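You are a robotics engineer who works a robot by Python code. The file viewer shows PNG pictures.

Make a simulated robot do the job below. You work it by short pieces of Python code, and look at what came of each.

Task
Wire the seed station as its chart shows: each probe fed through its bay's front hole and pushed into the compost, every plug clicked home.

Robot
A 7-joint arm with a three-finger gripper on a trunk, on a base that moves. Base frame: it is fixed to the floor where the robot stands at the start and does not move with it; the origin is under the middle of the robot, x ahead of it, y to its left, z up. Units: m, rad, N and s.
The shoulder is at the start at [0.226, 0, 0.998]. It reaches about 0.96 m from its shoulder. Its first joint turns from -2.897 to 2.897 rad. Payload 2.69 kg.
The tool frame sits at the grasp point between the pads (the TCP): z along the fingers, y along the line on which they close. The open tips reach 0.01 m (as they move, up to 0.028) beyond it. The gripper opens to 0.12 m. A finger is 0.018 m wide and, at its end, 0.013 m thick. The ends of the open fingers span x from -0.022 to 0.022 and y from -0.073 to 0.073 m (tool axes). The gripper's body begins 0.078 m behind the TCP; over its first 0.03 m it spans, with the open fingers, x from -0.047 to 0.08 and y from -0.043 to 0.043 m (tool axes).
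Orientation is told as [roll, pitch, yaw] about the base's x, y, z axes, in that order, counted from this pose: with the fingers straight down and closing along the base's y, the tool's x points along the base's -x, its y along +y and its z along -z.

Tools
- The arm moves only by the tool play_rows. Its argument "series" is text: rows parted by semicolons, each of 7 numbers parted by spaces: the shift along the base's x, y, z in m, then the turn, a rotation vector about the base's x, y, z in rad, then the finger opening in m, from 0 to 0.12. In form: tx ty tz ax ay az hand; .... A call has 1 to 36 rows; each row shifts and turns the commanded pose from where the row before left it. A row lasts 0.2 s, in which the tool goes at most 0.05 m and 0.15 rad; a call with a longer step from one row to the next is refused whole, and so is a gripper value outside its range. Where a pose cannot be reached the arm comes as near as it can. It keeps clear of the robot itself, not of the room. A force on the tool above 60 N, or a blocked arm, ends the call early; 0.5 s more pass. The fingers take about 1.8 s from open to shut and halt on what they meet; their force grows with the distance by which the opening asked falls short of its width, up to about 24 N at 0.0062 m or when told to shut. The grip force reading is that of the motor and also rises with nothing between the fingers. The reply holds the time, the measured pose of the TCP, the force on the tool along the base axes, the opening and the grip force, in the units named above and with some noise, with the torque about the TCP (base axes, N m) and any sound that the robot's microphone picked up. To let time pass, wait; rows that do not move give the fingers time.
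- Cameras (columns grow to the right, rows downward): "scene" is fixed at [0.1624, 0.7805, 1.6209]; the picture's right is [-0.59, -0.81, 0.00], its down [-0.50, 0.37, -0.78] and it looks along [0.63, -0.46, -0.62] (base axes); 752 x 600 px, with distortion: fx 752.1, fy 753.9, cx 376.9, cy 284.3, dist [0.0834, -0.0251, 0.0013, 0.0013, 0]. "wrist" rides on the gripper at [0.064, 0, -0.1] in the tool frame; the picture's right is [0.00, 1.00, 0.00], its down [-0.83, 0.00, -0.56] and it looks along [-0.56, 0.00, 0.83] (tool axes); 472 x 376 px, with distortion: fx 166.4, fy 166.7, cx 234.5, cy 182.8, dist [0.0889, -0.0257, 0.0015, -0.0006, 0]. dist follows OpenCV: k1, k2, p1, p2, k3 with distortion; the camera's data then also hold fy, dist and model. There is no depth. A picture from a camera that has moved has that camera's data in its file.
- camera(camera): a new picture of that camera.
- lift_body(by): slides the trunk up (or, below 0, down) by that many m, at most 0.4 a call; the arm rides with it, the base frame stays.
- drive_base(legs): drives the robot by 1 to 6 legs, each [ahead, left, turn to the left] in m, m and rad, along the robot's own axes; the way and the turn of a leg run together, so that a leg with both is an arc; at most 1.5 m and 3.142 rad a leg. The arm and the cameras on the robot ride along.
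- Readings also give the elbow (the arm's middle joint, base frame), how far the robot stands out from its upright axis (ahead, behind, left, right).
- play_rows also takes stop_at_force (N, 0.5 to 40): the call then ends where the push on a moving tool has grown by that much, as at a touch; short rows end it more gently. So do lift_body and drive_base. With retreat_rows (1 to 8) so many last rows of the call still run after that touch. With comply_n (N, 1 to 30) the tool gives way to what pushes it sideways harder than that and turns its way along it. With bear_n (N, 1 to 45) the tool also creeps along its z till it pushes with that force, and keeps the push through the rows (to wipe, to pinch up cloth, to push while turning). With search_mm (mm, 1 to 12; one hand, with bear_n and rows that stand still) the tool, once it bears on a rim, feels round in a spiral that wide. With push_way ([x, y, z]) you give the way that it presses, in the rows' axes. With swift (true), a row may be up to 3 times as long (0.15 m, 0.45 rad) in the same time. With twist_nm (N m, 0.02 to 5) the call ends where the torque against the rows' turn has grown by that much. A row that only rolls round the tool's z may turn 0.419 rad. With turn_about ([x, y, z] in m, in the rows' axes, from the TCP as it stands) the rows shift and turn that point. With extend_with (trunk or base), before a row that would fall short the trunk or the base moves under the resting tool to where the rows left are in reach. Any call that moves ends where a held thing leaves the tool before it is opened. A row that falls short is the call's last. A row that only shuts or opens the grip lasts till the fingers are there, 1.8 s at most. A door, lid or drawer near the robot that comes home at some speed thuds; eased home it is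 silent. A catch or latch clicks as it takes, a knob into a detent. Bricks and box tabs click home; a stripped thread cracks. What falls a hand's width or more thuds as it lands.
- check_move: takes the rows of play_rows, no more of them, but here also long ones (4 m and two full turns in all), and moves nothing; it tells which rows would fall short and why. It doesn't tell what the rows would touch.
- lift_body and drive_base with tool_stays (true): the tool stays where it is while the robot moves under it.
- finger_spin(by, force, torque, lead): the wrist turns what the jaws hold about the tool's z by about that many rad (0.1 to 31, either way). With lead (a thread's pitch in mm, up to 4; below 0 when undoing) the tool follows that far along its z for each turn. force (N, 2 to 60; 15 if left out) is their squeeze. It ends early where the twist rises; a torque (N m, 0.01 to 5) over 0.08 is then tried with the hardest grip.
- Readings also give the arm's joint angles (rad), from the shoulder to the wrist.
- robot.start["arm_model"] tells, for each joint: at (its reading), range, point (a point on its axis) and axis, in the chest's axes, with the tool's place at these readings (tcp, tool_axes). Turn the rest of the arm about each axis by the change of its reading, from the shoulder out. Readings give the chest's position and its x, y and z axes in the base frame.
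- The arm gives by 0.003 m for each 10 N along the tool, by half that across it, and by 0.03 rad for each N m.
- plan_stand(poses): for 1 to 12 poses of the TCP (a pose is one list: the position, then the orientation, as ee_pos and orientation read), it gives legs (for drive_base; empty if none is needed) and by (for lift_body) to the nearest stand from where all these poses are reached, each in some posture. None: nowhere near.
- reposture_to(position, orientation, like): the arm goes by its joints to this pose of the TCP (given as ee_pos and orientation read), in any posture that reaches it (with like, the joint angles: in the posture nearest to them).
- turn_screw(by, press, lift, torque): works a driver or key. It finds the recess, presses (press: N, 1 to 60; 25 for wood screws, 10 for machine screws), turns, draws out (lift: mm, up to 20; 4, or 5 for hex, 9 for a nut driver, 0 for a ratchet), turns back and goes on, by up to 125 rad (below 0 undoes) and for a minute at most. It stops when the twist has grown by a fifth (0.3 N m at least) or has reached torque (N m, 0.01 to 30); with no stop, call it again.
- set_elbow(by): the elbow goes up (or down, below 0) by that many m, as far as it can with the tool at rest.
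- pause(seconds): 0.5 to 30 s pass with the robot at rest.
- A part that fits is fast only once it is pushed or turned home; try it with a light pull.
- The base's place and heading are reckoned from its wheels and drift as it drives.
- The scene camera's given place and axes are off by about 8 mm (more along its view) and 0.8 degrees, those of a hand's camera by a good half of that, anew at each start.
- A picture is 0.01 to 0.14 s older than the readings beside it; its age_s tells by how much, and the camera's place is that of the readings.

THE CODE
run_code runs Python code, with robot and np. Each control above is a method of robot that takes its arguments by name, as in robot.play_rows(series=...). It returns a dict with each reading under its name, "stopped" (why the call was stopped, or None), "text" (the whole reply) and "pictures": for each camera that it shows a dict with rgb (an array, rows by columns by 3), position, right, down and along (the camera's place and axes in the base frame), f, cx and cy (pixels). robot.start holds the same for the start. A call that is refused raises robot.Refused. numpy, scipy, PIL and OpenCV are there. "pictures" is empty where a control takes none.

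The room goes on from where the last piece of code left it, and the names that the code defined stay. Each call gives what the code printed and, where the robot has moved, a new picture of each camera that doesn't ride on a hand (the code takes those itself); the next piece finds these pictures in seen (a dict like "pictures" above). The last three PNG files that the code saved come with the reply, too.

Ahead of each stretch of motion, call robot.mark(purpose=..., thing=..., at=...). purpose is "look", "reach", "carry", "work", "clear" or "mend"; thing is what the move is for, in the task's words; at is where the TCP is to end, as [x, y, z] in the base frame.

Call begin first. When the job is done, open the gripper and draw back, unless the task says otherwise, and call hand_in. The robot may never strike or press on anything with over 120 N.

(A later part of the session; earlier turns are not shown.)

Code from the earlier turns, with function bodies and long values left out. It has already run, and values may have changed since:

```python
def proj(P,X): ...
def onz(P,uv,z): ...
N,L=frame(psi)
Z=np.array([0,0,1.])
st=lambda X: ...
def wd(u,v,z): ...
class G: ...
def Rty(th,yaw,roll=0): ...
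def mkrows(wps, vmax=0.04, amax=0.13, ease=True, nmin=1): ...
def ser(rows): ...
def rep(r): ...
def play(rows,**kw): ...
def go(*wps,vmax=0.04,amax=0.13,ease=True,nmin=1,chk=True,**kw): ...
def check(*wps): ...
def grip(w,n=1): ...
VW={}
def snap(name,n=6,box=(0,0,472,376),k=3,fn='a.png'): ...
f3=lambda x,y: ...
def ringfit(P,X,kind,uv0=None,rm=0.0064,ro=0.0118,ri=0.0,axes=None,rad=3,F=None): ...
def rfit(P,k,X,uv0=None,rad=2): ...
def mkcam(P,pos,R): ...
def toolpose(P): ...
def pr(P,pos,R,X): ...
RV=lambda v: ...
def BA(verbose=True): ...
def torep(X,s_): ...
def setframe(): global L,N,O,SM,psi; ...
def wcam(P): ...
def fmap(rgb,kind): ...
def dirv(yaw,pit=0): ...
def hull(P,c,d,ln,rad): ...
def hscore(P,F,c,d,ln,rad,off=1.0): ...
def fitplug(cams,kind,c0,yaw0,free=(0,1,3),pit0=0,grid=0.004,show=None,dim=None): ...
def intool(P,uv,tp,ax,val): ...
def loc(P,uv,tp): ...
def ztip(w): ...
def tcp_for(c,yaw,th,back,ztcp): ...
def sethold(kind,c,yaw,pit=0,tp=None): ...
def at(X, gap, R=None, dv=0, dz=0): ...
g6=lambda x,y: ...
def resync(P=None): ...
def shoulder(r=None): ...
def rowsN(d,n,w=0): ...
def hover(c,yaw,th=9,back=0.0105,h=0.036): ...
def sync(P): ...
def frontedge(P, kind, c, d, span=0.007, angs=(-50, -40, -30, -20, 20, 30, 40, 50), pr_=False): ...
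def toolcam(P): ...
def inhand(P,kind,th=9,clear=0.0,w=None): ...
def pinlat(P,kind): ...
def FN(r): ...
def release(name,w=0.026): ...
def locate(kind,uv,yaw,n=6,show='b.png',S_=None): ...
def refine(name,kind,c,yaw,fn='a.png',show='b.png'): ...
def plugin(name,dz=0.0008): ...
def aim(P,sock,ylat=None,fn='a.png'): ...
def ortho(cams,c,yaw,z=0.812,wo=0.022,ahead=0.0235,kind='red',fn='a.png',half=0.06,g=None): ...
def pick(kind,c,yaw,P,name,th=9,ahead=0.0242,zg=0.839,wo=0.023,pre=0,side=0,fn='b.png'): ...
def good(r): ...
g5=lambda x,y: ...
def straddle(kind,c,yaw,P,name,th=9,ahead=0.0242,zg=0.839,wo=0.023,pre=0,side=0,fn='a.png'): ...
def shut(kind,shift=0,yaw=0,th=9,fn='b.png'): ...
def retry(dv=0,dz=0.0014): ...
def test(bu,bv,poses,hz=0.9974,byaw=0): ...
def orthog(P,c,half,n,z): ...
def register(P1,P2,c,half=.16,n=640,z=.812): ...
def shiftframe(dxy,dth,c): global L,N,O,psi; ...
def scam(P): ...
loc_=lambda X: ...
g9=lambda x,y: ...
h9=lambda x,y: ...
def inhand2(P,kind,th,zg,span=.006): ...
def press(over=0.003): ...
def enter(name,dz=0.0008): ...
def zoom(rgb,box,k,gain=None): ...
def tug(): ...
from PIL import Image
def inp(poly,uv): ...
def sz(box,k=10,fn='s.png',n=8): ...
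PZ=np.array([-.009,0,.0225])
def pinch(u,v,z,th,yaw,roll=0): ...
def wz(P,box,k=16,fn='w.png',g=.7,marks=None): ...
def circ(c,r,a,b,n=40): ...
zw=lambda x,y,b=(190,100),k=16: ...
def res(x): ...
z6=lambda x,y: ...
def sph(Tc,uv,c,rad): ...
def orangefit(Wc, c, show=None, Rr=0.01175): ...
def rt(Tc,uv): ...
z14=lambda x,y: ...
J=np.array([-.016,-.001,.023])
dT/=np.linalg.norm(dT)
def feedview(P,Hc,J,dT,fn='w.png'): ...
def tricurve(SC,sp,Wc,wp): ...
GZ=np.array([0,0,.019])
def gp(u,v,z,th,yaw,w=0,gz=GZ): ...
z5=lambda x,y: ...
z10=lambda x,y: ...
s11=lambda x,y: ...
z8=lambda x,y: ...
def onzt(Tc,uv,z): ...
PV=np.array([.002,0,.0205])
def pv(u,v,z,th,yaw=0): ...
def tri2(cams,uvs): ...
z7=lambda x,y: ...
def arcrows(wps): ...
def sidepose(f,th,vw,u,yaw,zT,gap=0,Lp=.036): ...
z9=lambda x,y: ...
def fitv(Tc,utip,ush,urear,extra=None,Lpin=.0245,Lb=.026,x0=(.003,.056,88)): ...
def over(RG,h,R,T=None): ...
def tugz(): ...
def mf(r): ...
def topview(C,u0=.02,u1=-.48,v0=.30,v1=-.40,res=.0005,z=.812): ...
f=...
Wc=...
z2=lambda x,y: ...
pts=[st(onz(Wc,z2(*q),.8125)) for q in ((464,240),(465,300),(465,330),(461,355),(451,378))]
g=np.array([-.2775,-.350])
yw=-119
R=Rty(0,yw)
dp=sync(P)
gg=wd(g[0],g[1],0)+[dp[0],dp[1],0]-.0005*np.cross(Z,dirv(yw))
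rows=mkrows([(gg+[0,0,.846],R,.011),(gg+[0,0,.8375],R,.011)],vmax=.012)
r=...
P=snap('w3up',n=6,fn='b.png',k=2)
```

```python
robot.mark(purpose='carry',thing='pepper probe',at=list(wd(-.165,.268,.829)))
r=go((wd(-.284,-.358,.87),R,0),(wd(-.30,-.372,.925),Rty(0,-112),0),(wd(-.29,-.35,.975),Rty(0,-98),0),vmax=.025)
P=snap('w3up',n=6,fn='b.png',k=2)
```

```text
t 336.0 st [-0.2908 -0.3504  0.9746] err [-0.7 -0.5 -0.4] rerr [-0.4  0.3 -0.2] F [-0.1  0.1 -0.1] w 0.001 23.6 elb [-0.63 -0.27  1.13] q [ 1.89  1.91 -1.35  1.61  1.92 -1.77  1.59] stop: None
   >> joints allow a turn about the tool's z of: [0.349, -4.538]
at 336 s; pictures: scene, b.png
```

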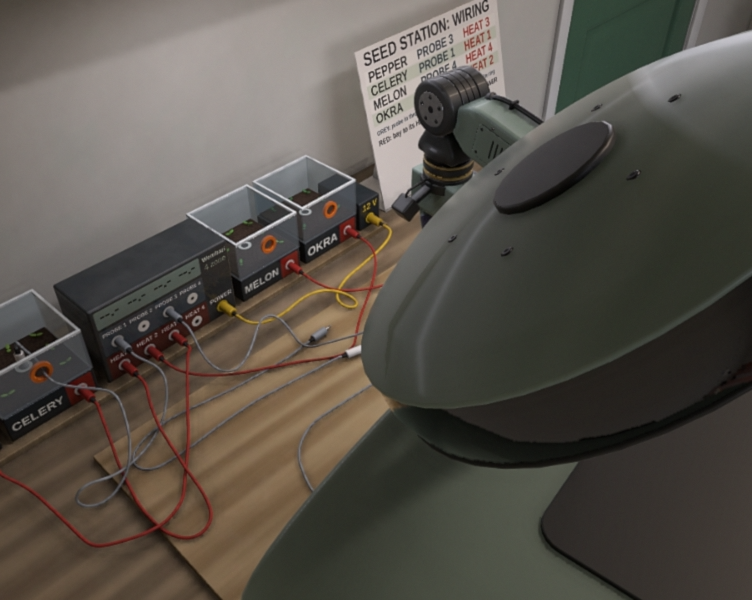

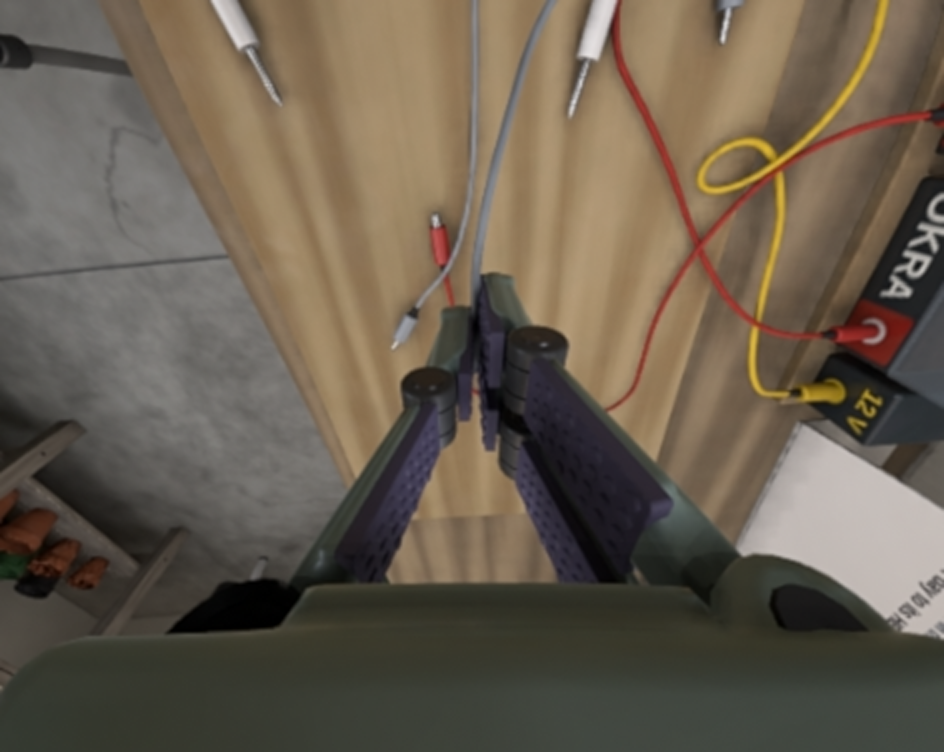

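```python
R=Rty(1,0)
wps=[(wd(-.25,-.15,.98),Rty(0,-62),0),(wd(-.20,.10,.98),Rty(0,-22),0),(wd(-.115,.265,.965),R,0),(wd(-.088,.282,.93),R,0),(wd(-.118,.278,.878),R,0),(wd(-.155,.272,.842),R,0),(wd(-.175,.268,.8305),R,0)]
rows=mkrows(wps[:4],vmax=.04)
r=go(*wps[:4],vmax=.038)
r=go(*wps[4:],vmax=.02)
r=play([[0,0,.0005,0,0,0,.012],[0,0,.001,0,0,0,.018]])
P=snap('w3d',n=10,box=(170,110,310,280),k=6,fn='w.png')
```

```text
t 340.8 st [-0.088   0.2806  0.9305] err [ 0.2 -1.4  0.5] rerr [ 0.  -0.1 -0.2] F [ 0.5 -0.8 -0.8] w 0.001 23.6 elb [-0.26 -0.04  1.12] q [ 0.49  1.9  -1.48  1.55  1.88 -1.66  1.18] stop: None
   >> joints allow a turn about the tool's z of: [1.92, -4.189]
t 343.0 st [-0.1752  0.2674  0.8304] err [-0.1 -0.7 -0.1] rerr [ 0.1 -0.2 -0.2] F [ 0.1  1.  -0.8] w 0.001 24.0 elb [-0.27 -0.08  1.09] q [ 0.62  1.81 -1.57  1.96  1.77 -1.48  1.43] stop: None
   >> joints allow a turn about the tool's z of: [1.571, -4.363]
t 343.9 st [-0.175   0.2678  0.8312] err [ 0.  -0.2 -0.8] rerr [ 0.1 -0.2 -0.2] F [0.2 0.8 0.3] w 0.0184 0.2 elb [-0.27 -0.08  1.09] q [ 0.62  1.81 -1.56  1.96  1.78 -1.48  1.43] stop: None
   >> joints allow a turn about the tool's z of: [1.571, -4.363]
at 344 s; pictures: scene, w.png
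```

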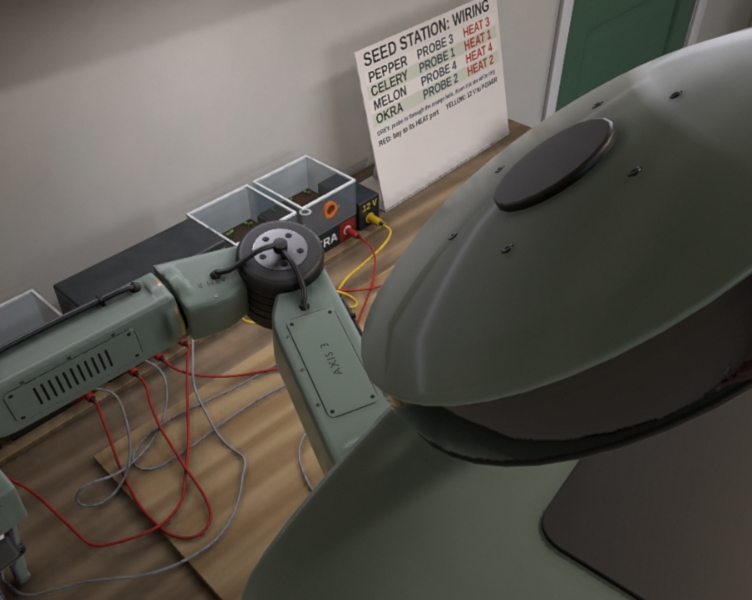

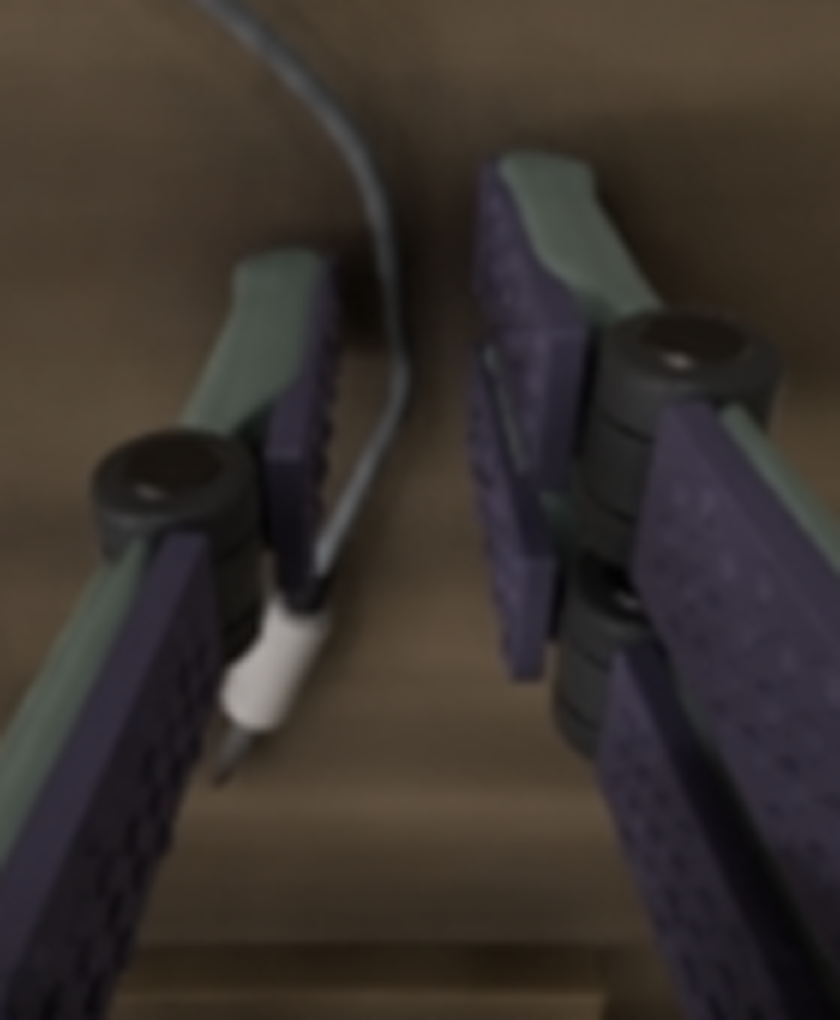

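```python
Wc=wcam(P);zb=.8018+.0058
pts={n_:st(onz(Wc,z6(*q),z)) for n_,q,z in (('tip',(218,785),zb),('sh',(246,728),zb+.0057),('rear',(298,612),zb+.0057),('relief',(318,572),zb+.002),('mid',(362,480),zb-.001),('kink',(405,385),zb-.003))}
for k_,v_ in pts.items(): print(k_,v_)
dd=pts['tip'][:2]-pts['relief'][:2];yw=np.degrees(np.arctan2(dd[1],dd[0]));dd/=np.linalg.norm(dd);print(yw)
rear=.5*(pts['rear'][:2]+pts['sh'][:2]-dd*.026);g=rear-dd*.026;print(g)
dp=sync(P);R=Rty(2,yw+4);t=wd(g[0],g[1],.8288)+[dp[0],dp[1],0]-.0009*dirv(yw)
robot.mark(purpose='reach',thing='pepper probe',at=list(t))
r=go((G.p*.5+t*.5+[0,0,.002]+.001*L,Rty(2,yw*.6),.017),(t+[0,0,.0015],R,.015),vmax=.01,amax=.08)
P=snap('w3e',n=10,box=(170,110,310,280),k=6,fn='w.png')
```

```text
tip [-0.0779  0.2336  0.8076]
sh [-0.1007  0.241   0.8133]
rear [-0.1277  0.2509  0.8133]
relief [-0.1327  0.254   0.8096]
mid [-0.1485  0.261   0.8066]
kink [-0.1641  0.2673  0.8046]
-20.469912113839715
[-0.1507  0.2596]
t 345.4 st [-0.1515  0.2605  0.8295] err [-0.3  0.4 -0.8] rerr [-0.2  0.   0.1] F [-0.2 -0.8 -0.7] w 0.0159 0.1 elb [-0.27 -0.08  1.1 ] q [ 0.61  1.84 -1.6   1.89  1.78 -1.47  1.65] stop: None
   >> joints allow a turn about the tool's z of: [1.396, -4.538]
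at 345 s; pictures: scene, w.png
```

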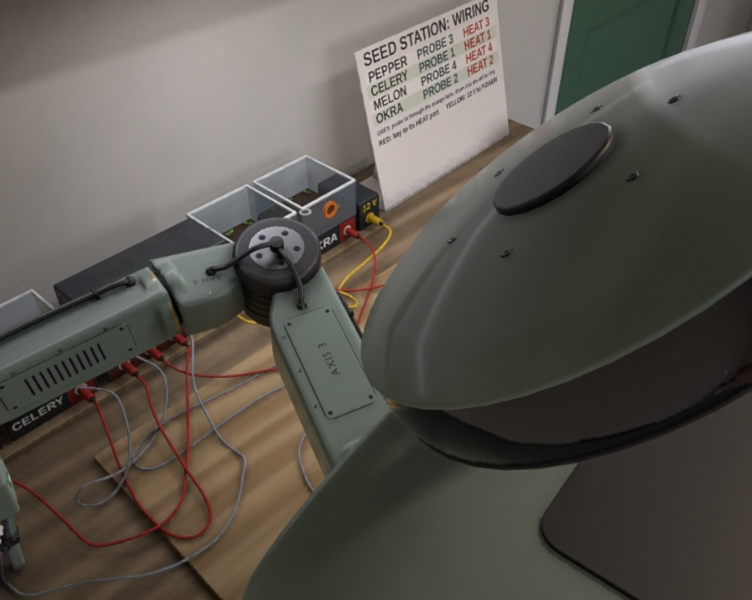

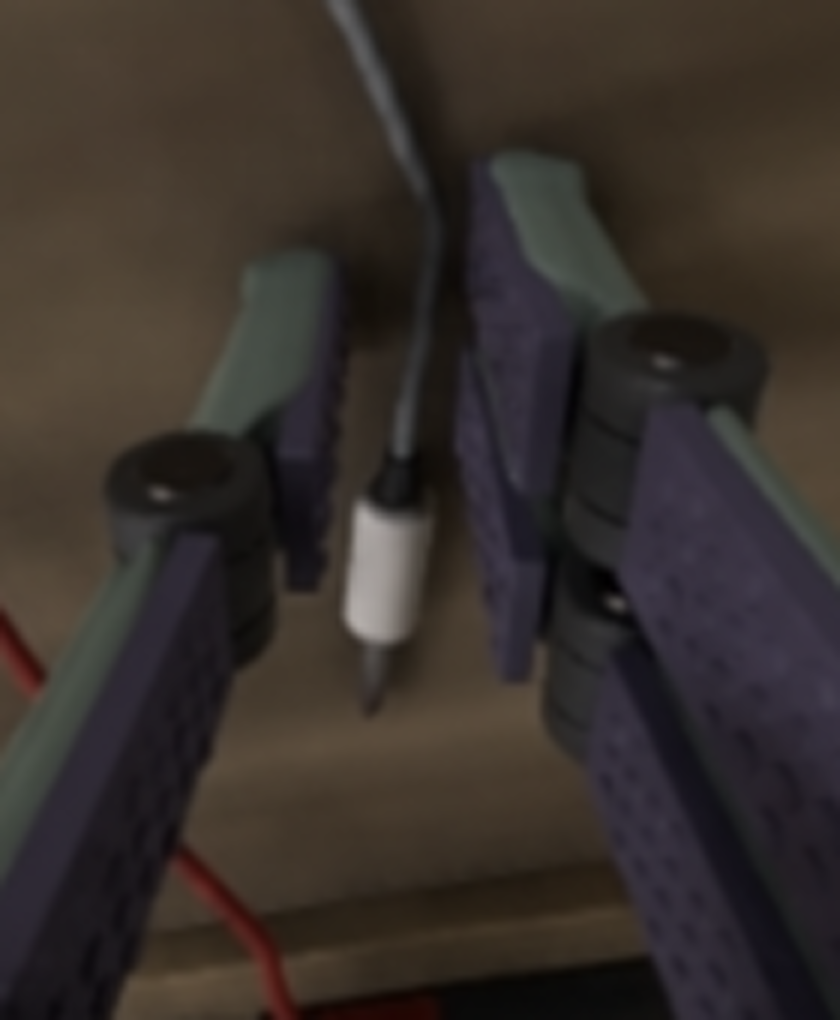

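```python
d_=dirv(yw+4)
r=play([list(.0022*d_+[0,0,0])+[0,0,0,.012],list(.0003*d_+[0,0,-.0003])+[0,0,0,.006],[0,0,-.0006,0,0,0,0],[0]*7])
P0=snap('w3f',n=10,fn=None)
a=pinch(-.088,.244,.900,11,6)
robot.mark(purpose='carry',thing='pepper probe',at=list(a[0]))
r=go((G.p+[0,0,.02],Rty(4,yw+6),0),a,vmax=.018,amax=.1)
P=snap('w3g',n=16,fn=None)
Image.fromarray(np.hstack([wz(P0,(215,170,255,250),14,fn=None),wz(P,(215,170,255,250),14,fn=None)])).save('b.png')
```

```text
t 346.7 st [-0.1486  0.2595  0.8294] err [0.2 0.2 0. ] rerr [ 0.  -0.4 -0.1] F [ 0.5 -0.4 -0.5] w 0.0018 24.0 elb [-0.27 -0.08  1.09] q [ 0.61  1.83 -1.6   1.9   1.78 -1.47  1.65] stop: None
   >> joints allow a turn about the tool's z of: [1.396, -4.538]
t 348.7 st [-0.1016  0.2418  0.9206] err [-0.4 -0.9  0.2] rerr [ 0.2 -0.4 -0.3] F [ 0.   0.5 -0.2] w 0.0018 23.6 elb [-0.28 -0.09  1.11] q [ 0.67  1.86 -1.41  1.82  1.71 -1.57  1.17] stop: None
   >> joints allow a turn about the tool's z of: [1.92, -4.189]
at 349 s; pictures: scene, b.png
```

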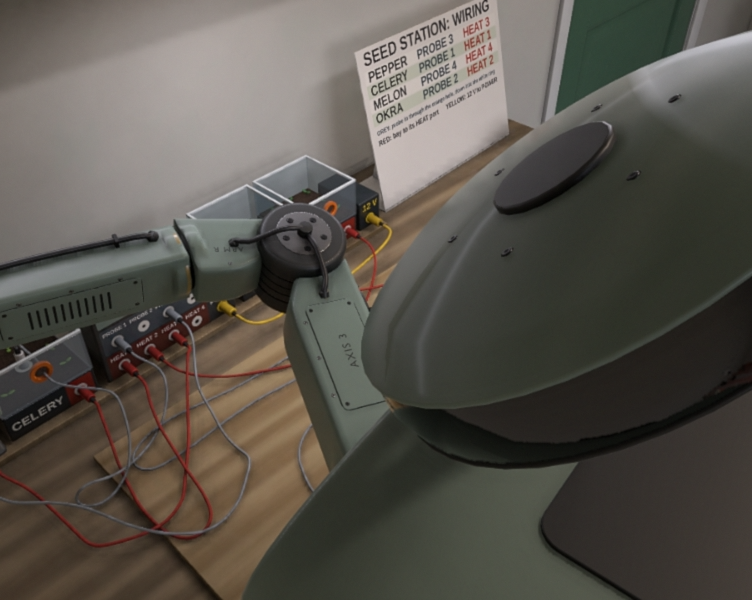

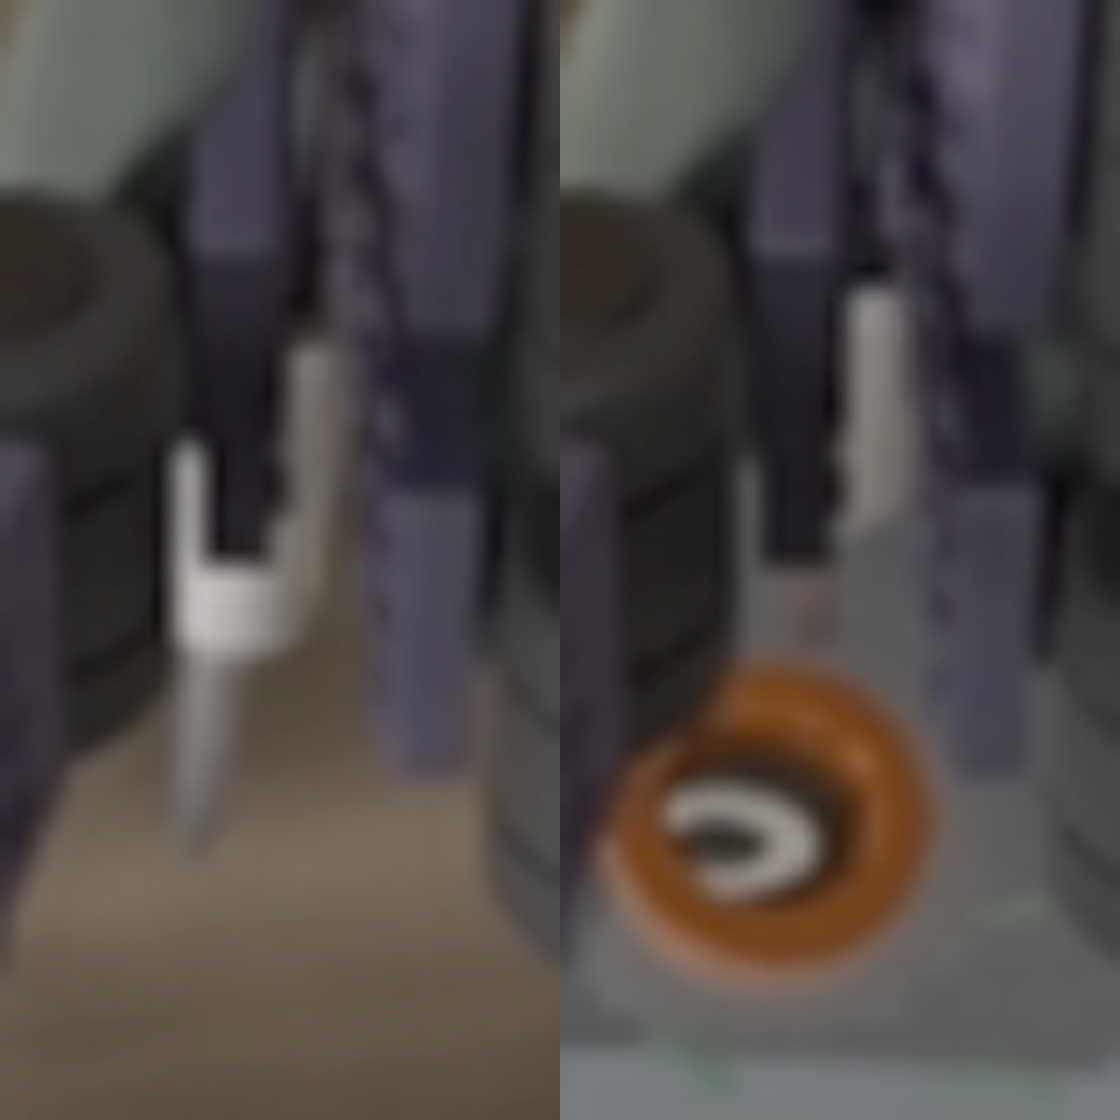

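```python
def neckfit(P0,P,zsurf,sh0,tip0,tip1,sh1=None):
    W0=wcam(P0);p0_,R0_=toolpose(P0);Tu=toolcam(P)
    S0=R0_.T@(onz(W0,sh0,zsurf+.0115)-p0_)+[0,0,.0057];T0=R0_.T@(onz(W0,tip0,zsurf+.0058)-p0_)
    d0=T0-S0;print('bench: shoulder',(S0*1e3).round(1),'pin',round(np.linalg.norm(d0)*1e3,1));d0/=np.linalg.norm(d0)
    Pn=S0-d0*((S0[0]+.008)/d0[0]);Pn[1]=-.0005;Lt=np.linalg.norm(S0-Pn)+.0245
    T=sph(Tu,tip1,Pn,Lt);d=(T-Pn)/Lt;S=T-d*.0245
    n=np.array([-d[2],0,d[0]]);n/=np.linalg.norm(n)
    print('pinch',(Pn*1e3).round(1),'tip',(T*1e3).round(1),'sh',(S*1e3).round(1),'gamma',np.degrees(np.arctan2(d[2],-d[0])).round(1),'side',np.degrees(np.arcsin(d[1])).round(1),'sh px',proj(Tu,(S+n*.00575)[None])[0].round(1),sh1)
    return S,d
print('celery');neckfit(VW['down4'],VW['up'],.8018,z14(225,632),z14(187,803),z14(222,668),z14(250,548))
print('celery model sh',(J+dT*.035)*1e3)
S,dT=neckfit(P0,P,.8018,z14(228,655),z14(190,850),z14(250,648),z14(275,540))
Wc=wcam(P)
print('celery hole',orangefit(wcam(VW['up']),[.002,.106,.8965]),'pepper hole',orangefit(Wc,[.002,.244,.8965]))
wz(P,(205,190,260,250),14,marks=[proj(Wc,circ(wd(.002,.244,.897),.01175,L,Z))],fn='a.png')
wz(VW['up'],(200,190,255,255),14,marks=[proj(wcam(VW['up']),circ(wd(.002,.106,.897),.01175,L,Z))],fn='b.png');0
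```

```text
celery
bench: shoulder [-50.5  -5.6  23.8] pin 23.9
pinch [-8.  -0.5 22.5] tip [-73.4  -6.1  37.6] sh [-49.6  -4.   32.1] gamma 13.0 side -4.7 sh px [232.3 208.8] [232.3571 208.6429]
celery model sh [-49.296   -6.0225  32.5475]
bench: shoulder [-52.8  -5.4  24. ] pin 27.3
pinch [-8.  -0.5 22.2] tip [-74.9  -3.8  41.3] sh [-51.3  -2.7  34.6] gamma 16.0 side -2.7 sh px [233.6 208.6] [234.1429 208.0714]
celery hole [0.002  0.1067 0.8942] pepper hole [0.002  0.2437 0.897 ]
at 349 s; pictures: a.png, b.png
```

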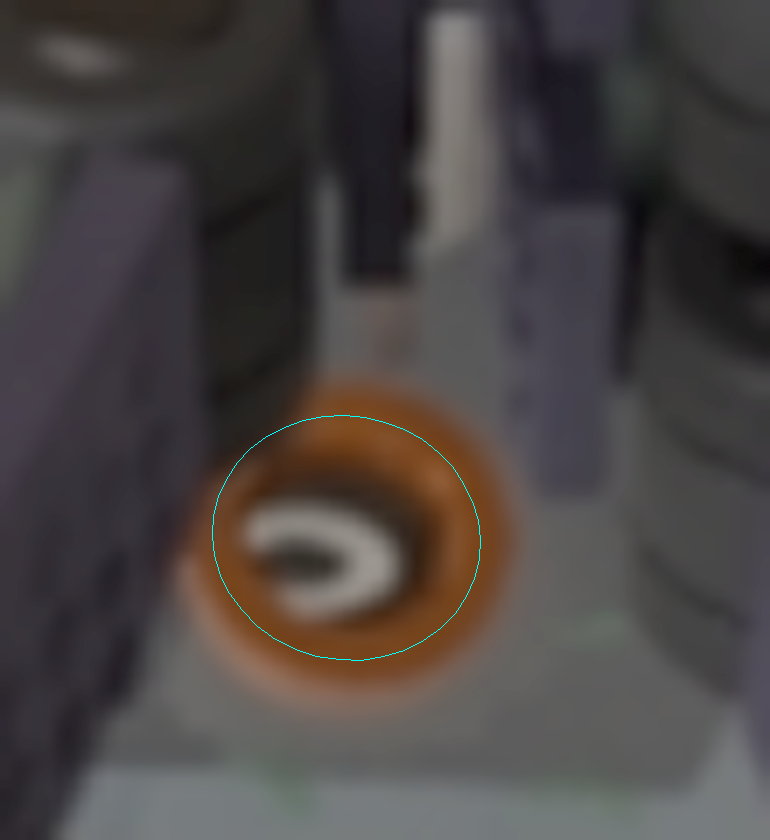

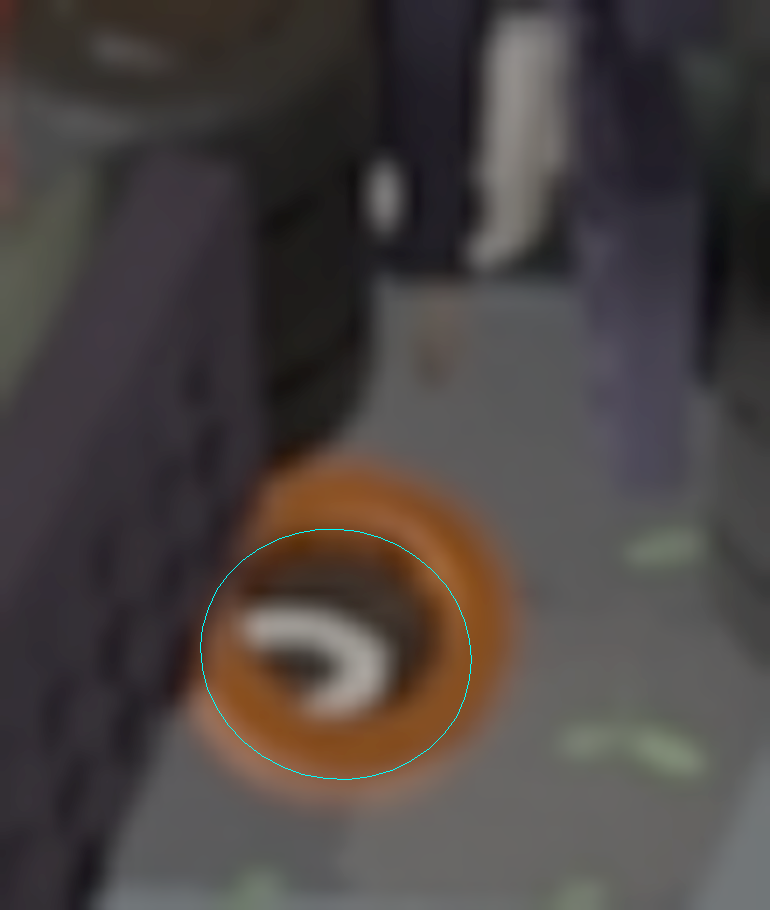

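```python
def feedview2(P,Hc,S,dT,fn='w.png'):
    Wc=wcam(P);Tc=toolcam(P);y_=np.array([0,1,0]);u_=np.cross(dT,y_);u_/=np.linalg.norm(u_);y_=np.cross(u_,dT)
    wz(P,(205,165,265,240),14,fn=fn,marks=[proj(Wc,circ(wd(*Hc),.01175,L,Z)),proj(Tc,np.array([S-dT*.034,S+dT*.0245])),proj(Tc,circ(S,.00575,y_,u_))])
    p_,R_=toolpose(P);print('sh',st(p_+R_@S),'tip',st(p_+R_@(S+dT*.0245)))
Hc=np.array([.002,.244,.898]);R=Rty(12,3);dw=R@dT;print(dw@N,dw@L,dw[2])
t=wd(*Hc)-dw*.011-R@S
robot.mark(purpose='work',thing='pepper probe',at=list(t+dw*.036))
r=go((t-dw*.017,R,0),(t,R,0),vmax=.011)
P=snap('pin1',n=14,fn=None);feedview2(P,Hc,S,dT)
```

```text
0.9975853229048659 0.0044669495173884745 -0.06930779095314757
t 350.1 st [-0.0675  0.2452  0.9211] err [-1.3  1.4 -0.8] rerr [ 0.2 -0.4 -0.1] F [-1.  -0.3  0.5] w 0.0018 23.3 elb [-0.27 -0.08  1.11] q [ 0.62  1.86 -1.43  1.72  1.68 -1.57  1.15] stop: None
   >> joints allow a turn about the tool's z of: [1.92, -4.014]
sh [-0.0105  0.2446  0.8986] tip [0.014  0.2446 0.8971]
at 350 s; pictures: scene, w.png
```

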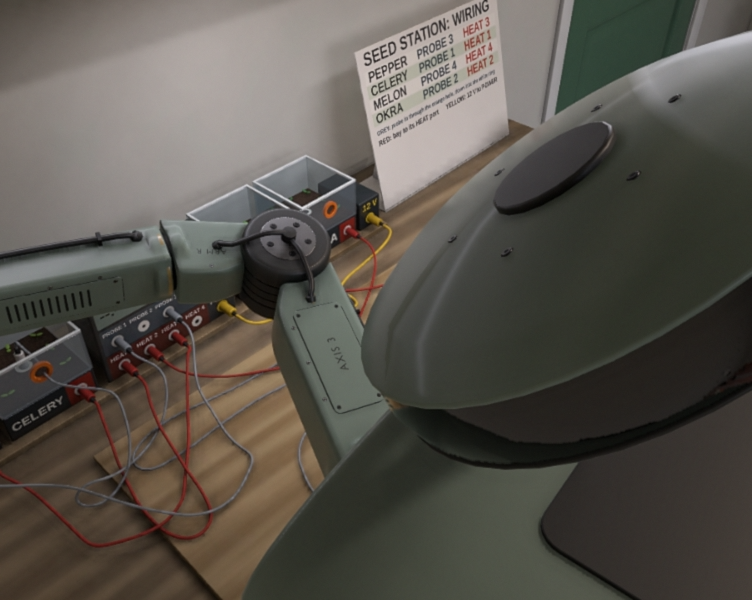

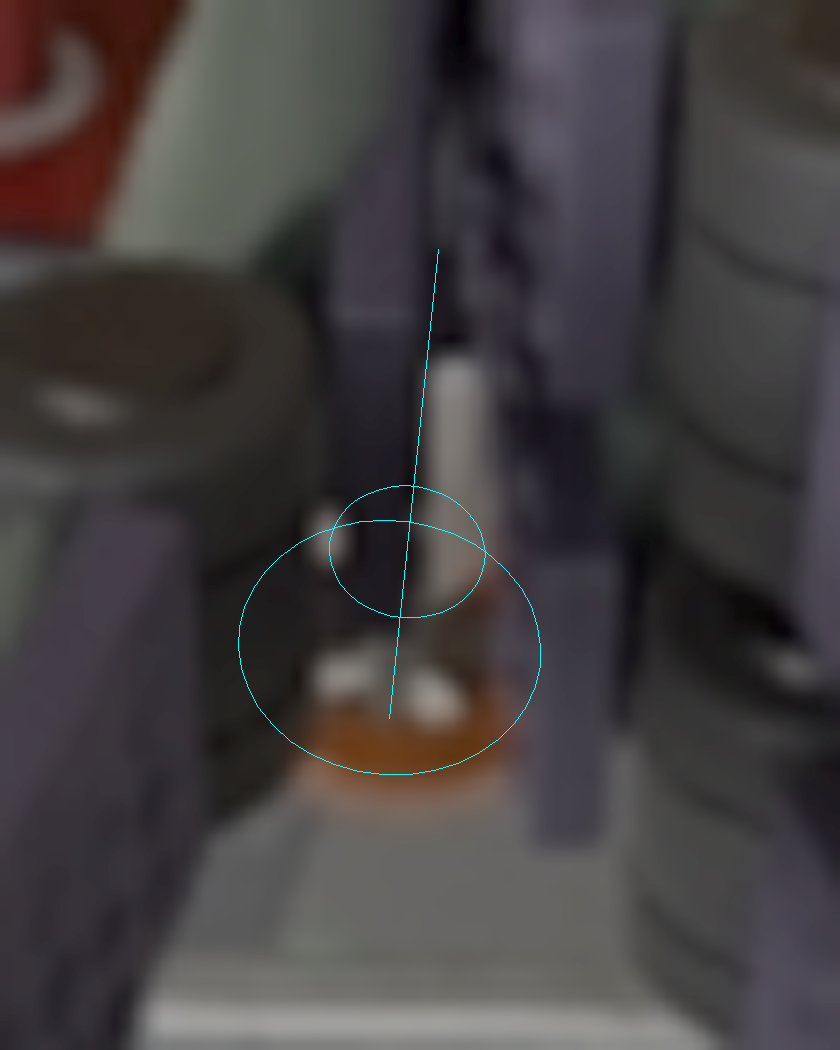

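```python
rows=[list(dw*.003-[0,0,.0003])+[0,0,0,0]]+[list(dw*.0035)+[0,0,0,0]]*4+[list(dw*.005)+[0,0,0,0]]*4+[list(dw*.002)+[0,0,0,0]]*4
r=play(rows,stop_at_force=2)
P=snap('pin2',n=10,fn=None);feedview2(P,Hc,S,dT);p_,R_=toolpose(P);print('corner',st(p_+R_@[-.022,.003,.0253]))
```

```text
t 353.4 st [-0.0227  0.246   0.9184] err [0. 0. 0.] rerr [0. 0. 0.] F [-0.1 -0.6 -0.4] w 0.0018 24.5 elb [-0.26 -0.06  1.1 ] q [ 0.56  1.84 -1.47  1.55  1.65 -1.57  1.05] stop: stopped in row 13: the force on the tool changed by as much as was asked; the commanded pose now lies on the row's line, as far along as the tool got
   >> joints allow a turn about the tool's z of: [1.92, -4.014]
   >> stopped in row 13: the force on the tool changed by as much as was asked; the commanded pose now lies on the row's line, as far along as the tool got
sh [0.0343 0.2452 0.8958] tip [0.0588 0.2453 0.8943]
corner [0.0034 0.2493 0.8985]
at 353 s; pictures: scene, w.png
```

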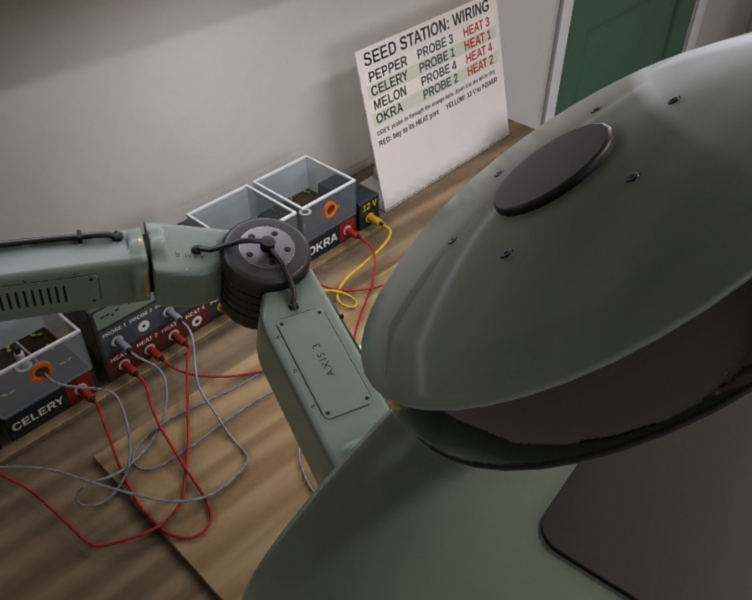

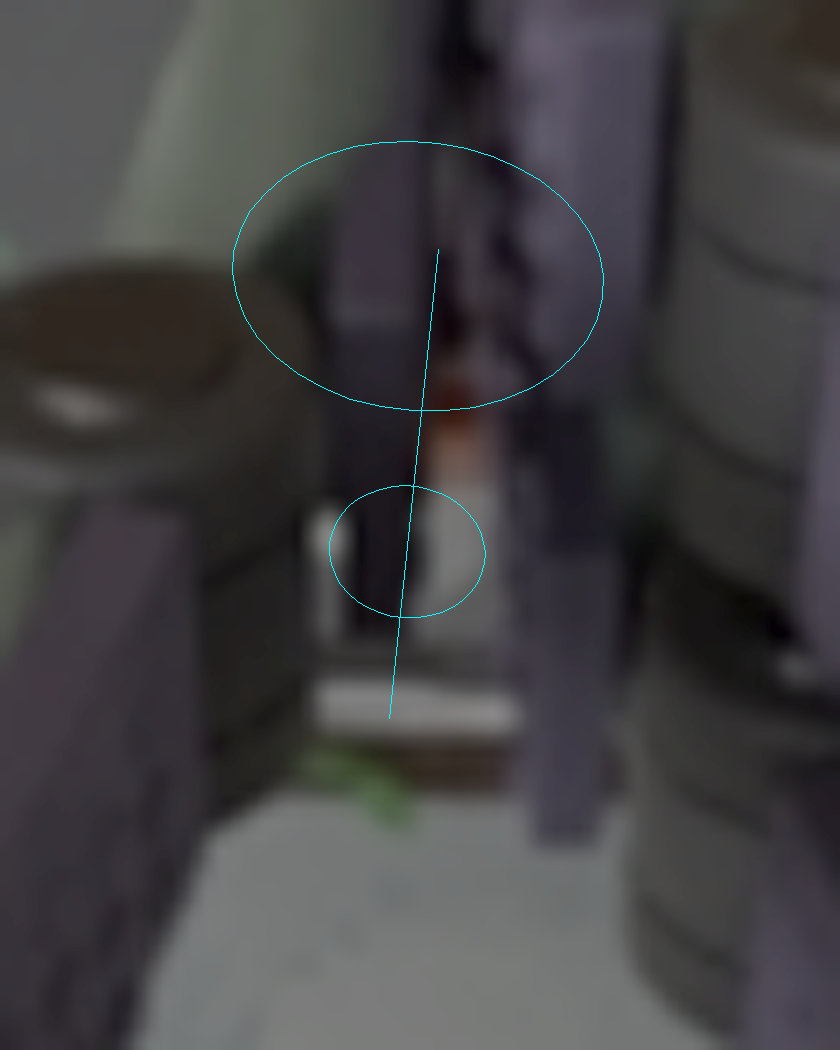

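```python
import inspect
print(st(G.p), G.w)
```

```text
[-0.0227  0.246   0.9184] 0.0
at 353 s; pictures: none, as the robot has not moved
```

```python
P=snap('pp0',6,(0,0,472,376),3,'a.png')
wz(P,(190,120,290,250),9,'w.png')
print(G.r['text'])
print('PZ',PZ,'GZ',GZ,'PV',PV)
```

```text
time_s: 353.4
ee_pos: [0.9465, 0.8409, 0.9184]
orientation: [0.004, -0.218, 0.249]
contact_force: [0.0, -0.6, -0.4]
moment: [0.02, 0.03, 0.01]
grip_width: 0.0018
grip_force: 24.5
joint angles: [0.559, 1.84, -1.466, 1.55, 1.653, -1.569, 1.047]
elbow: [0.7719, 0.4891, 1.1002]
joints allow a turn about the tool's z of: [1.92, -4.014]
trunk travel left (down, up): [-0.578, 0.035]
robot x, y, heading: [0.2122, 0.4863, 0.29]
stands out: [0.832, 0.306, 0.306, 0.306]
chest position: [0.3336, 0.5216, 1.0004]
chest axes: [[0.9593, 0.2825, 0.0], [-0.2825, 0.9593, 0.0], [0.0, 0.0, 1.0]]
stopped in row 13: the force on the tool changed by as much as was asked; the commanded pose now lies on the row's line, as far along as the tool got
PZ [-0.009   0.      0.0225] GZ [0.    0.    0.019] PV [0.002  0.     0.0205]
at 353 s; pictures: a.png, w.png
```

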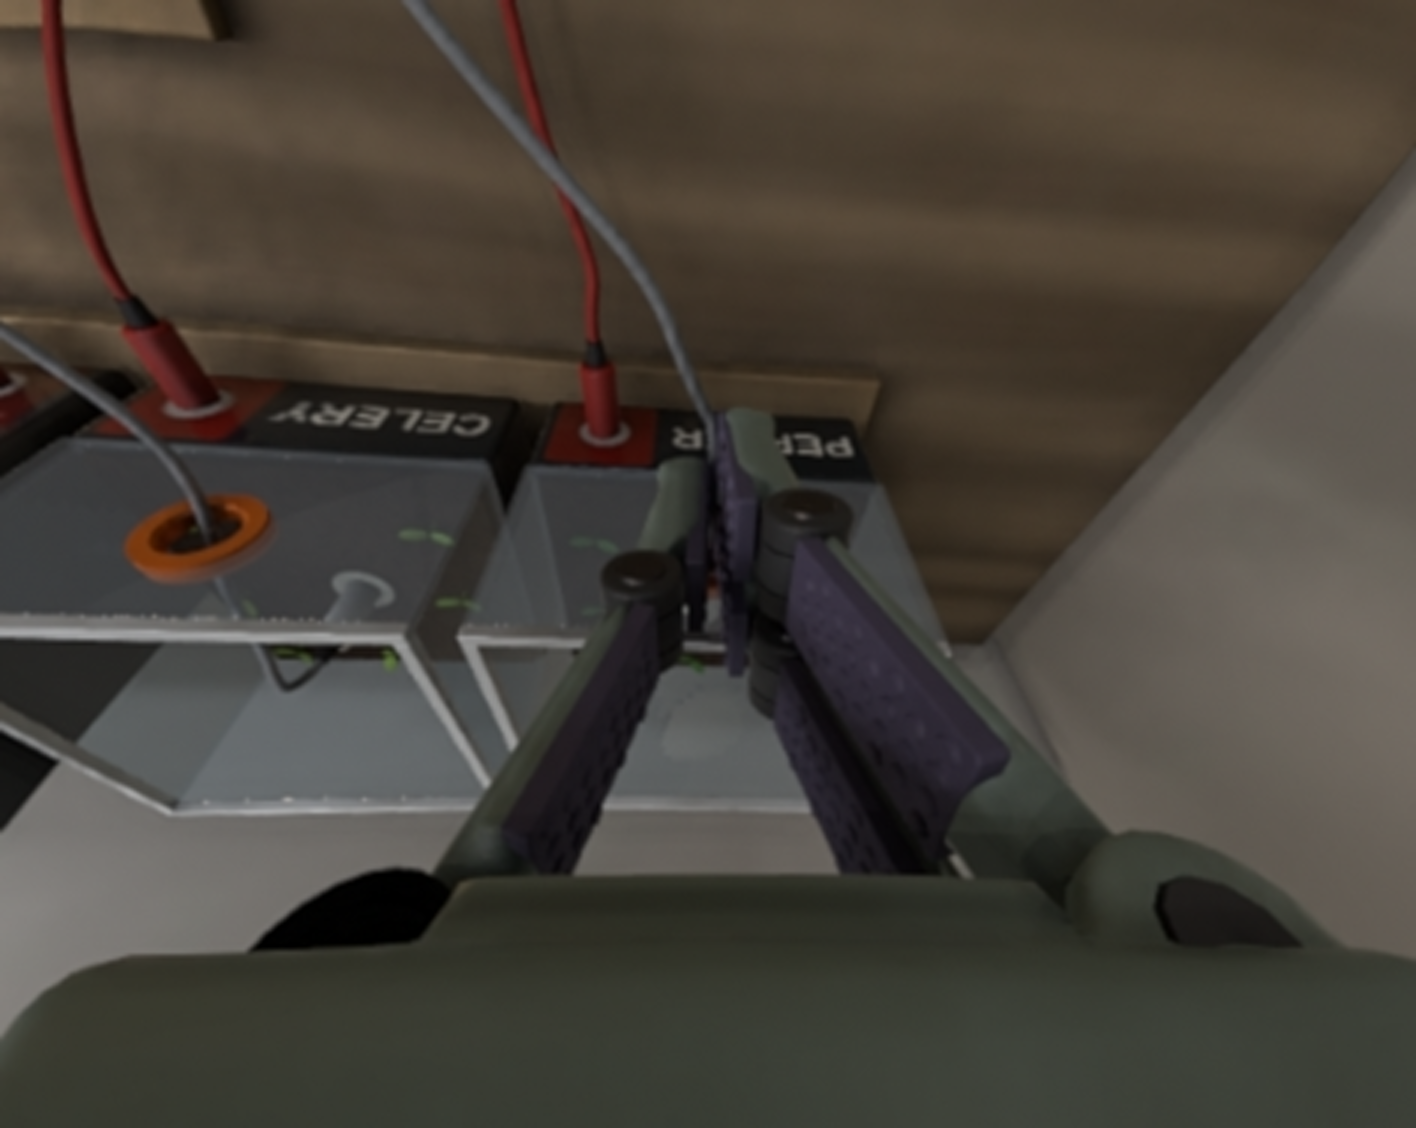

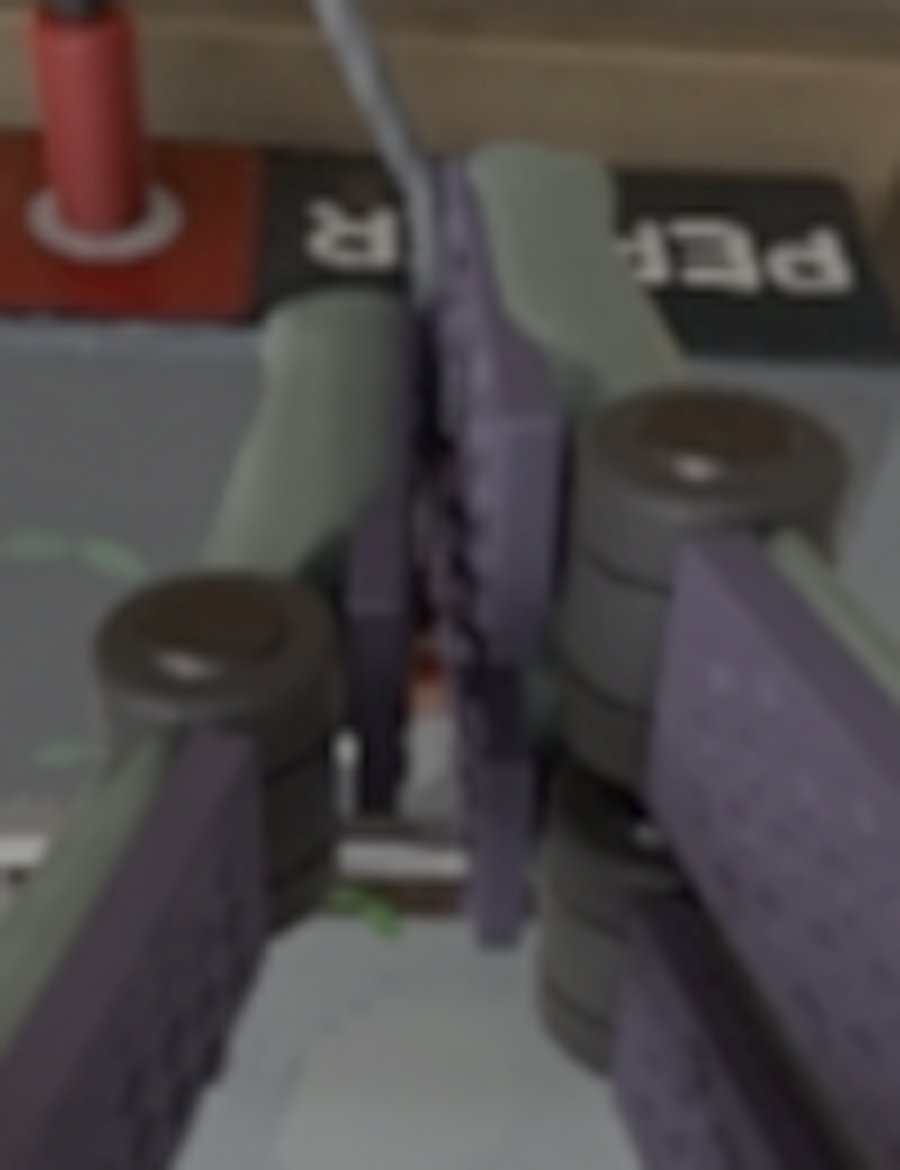

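```python
robot.mark(purpose='clear',thing='pepper probe',at=list(map(float,G.p-.0005*N)))
play([list(-.0005*N)+[0,0,0,.012],[0,0,0,0,0,0,.016]])
P=snap('pp1',6,(0,0,472,376),3,'a.png')
wz(P,(190,120,290,250),9,'w.png')
```

```text
t 354.4 st [-0.0234  0.2433  0.9187] err [ 0.4 -2.7  0.3] rerr [0. 0. 0.] F [-0.7 -0.4  0.4] w 0.0158 0.0 elb [-0.26 -0.06  1.1 ] q [ 0.56  1.84 -1.46  1.56  1.65 -1.57  1.05] stop: None
   >> joints allow a turn about the tool's z of: [1.92, -4.014]
at 354 s; pictures: scene, a.png, w.png
```

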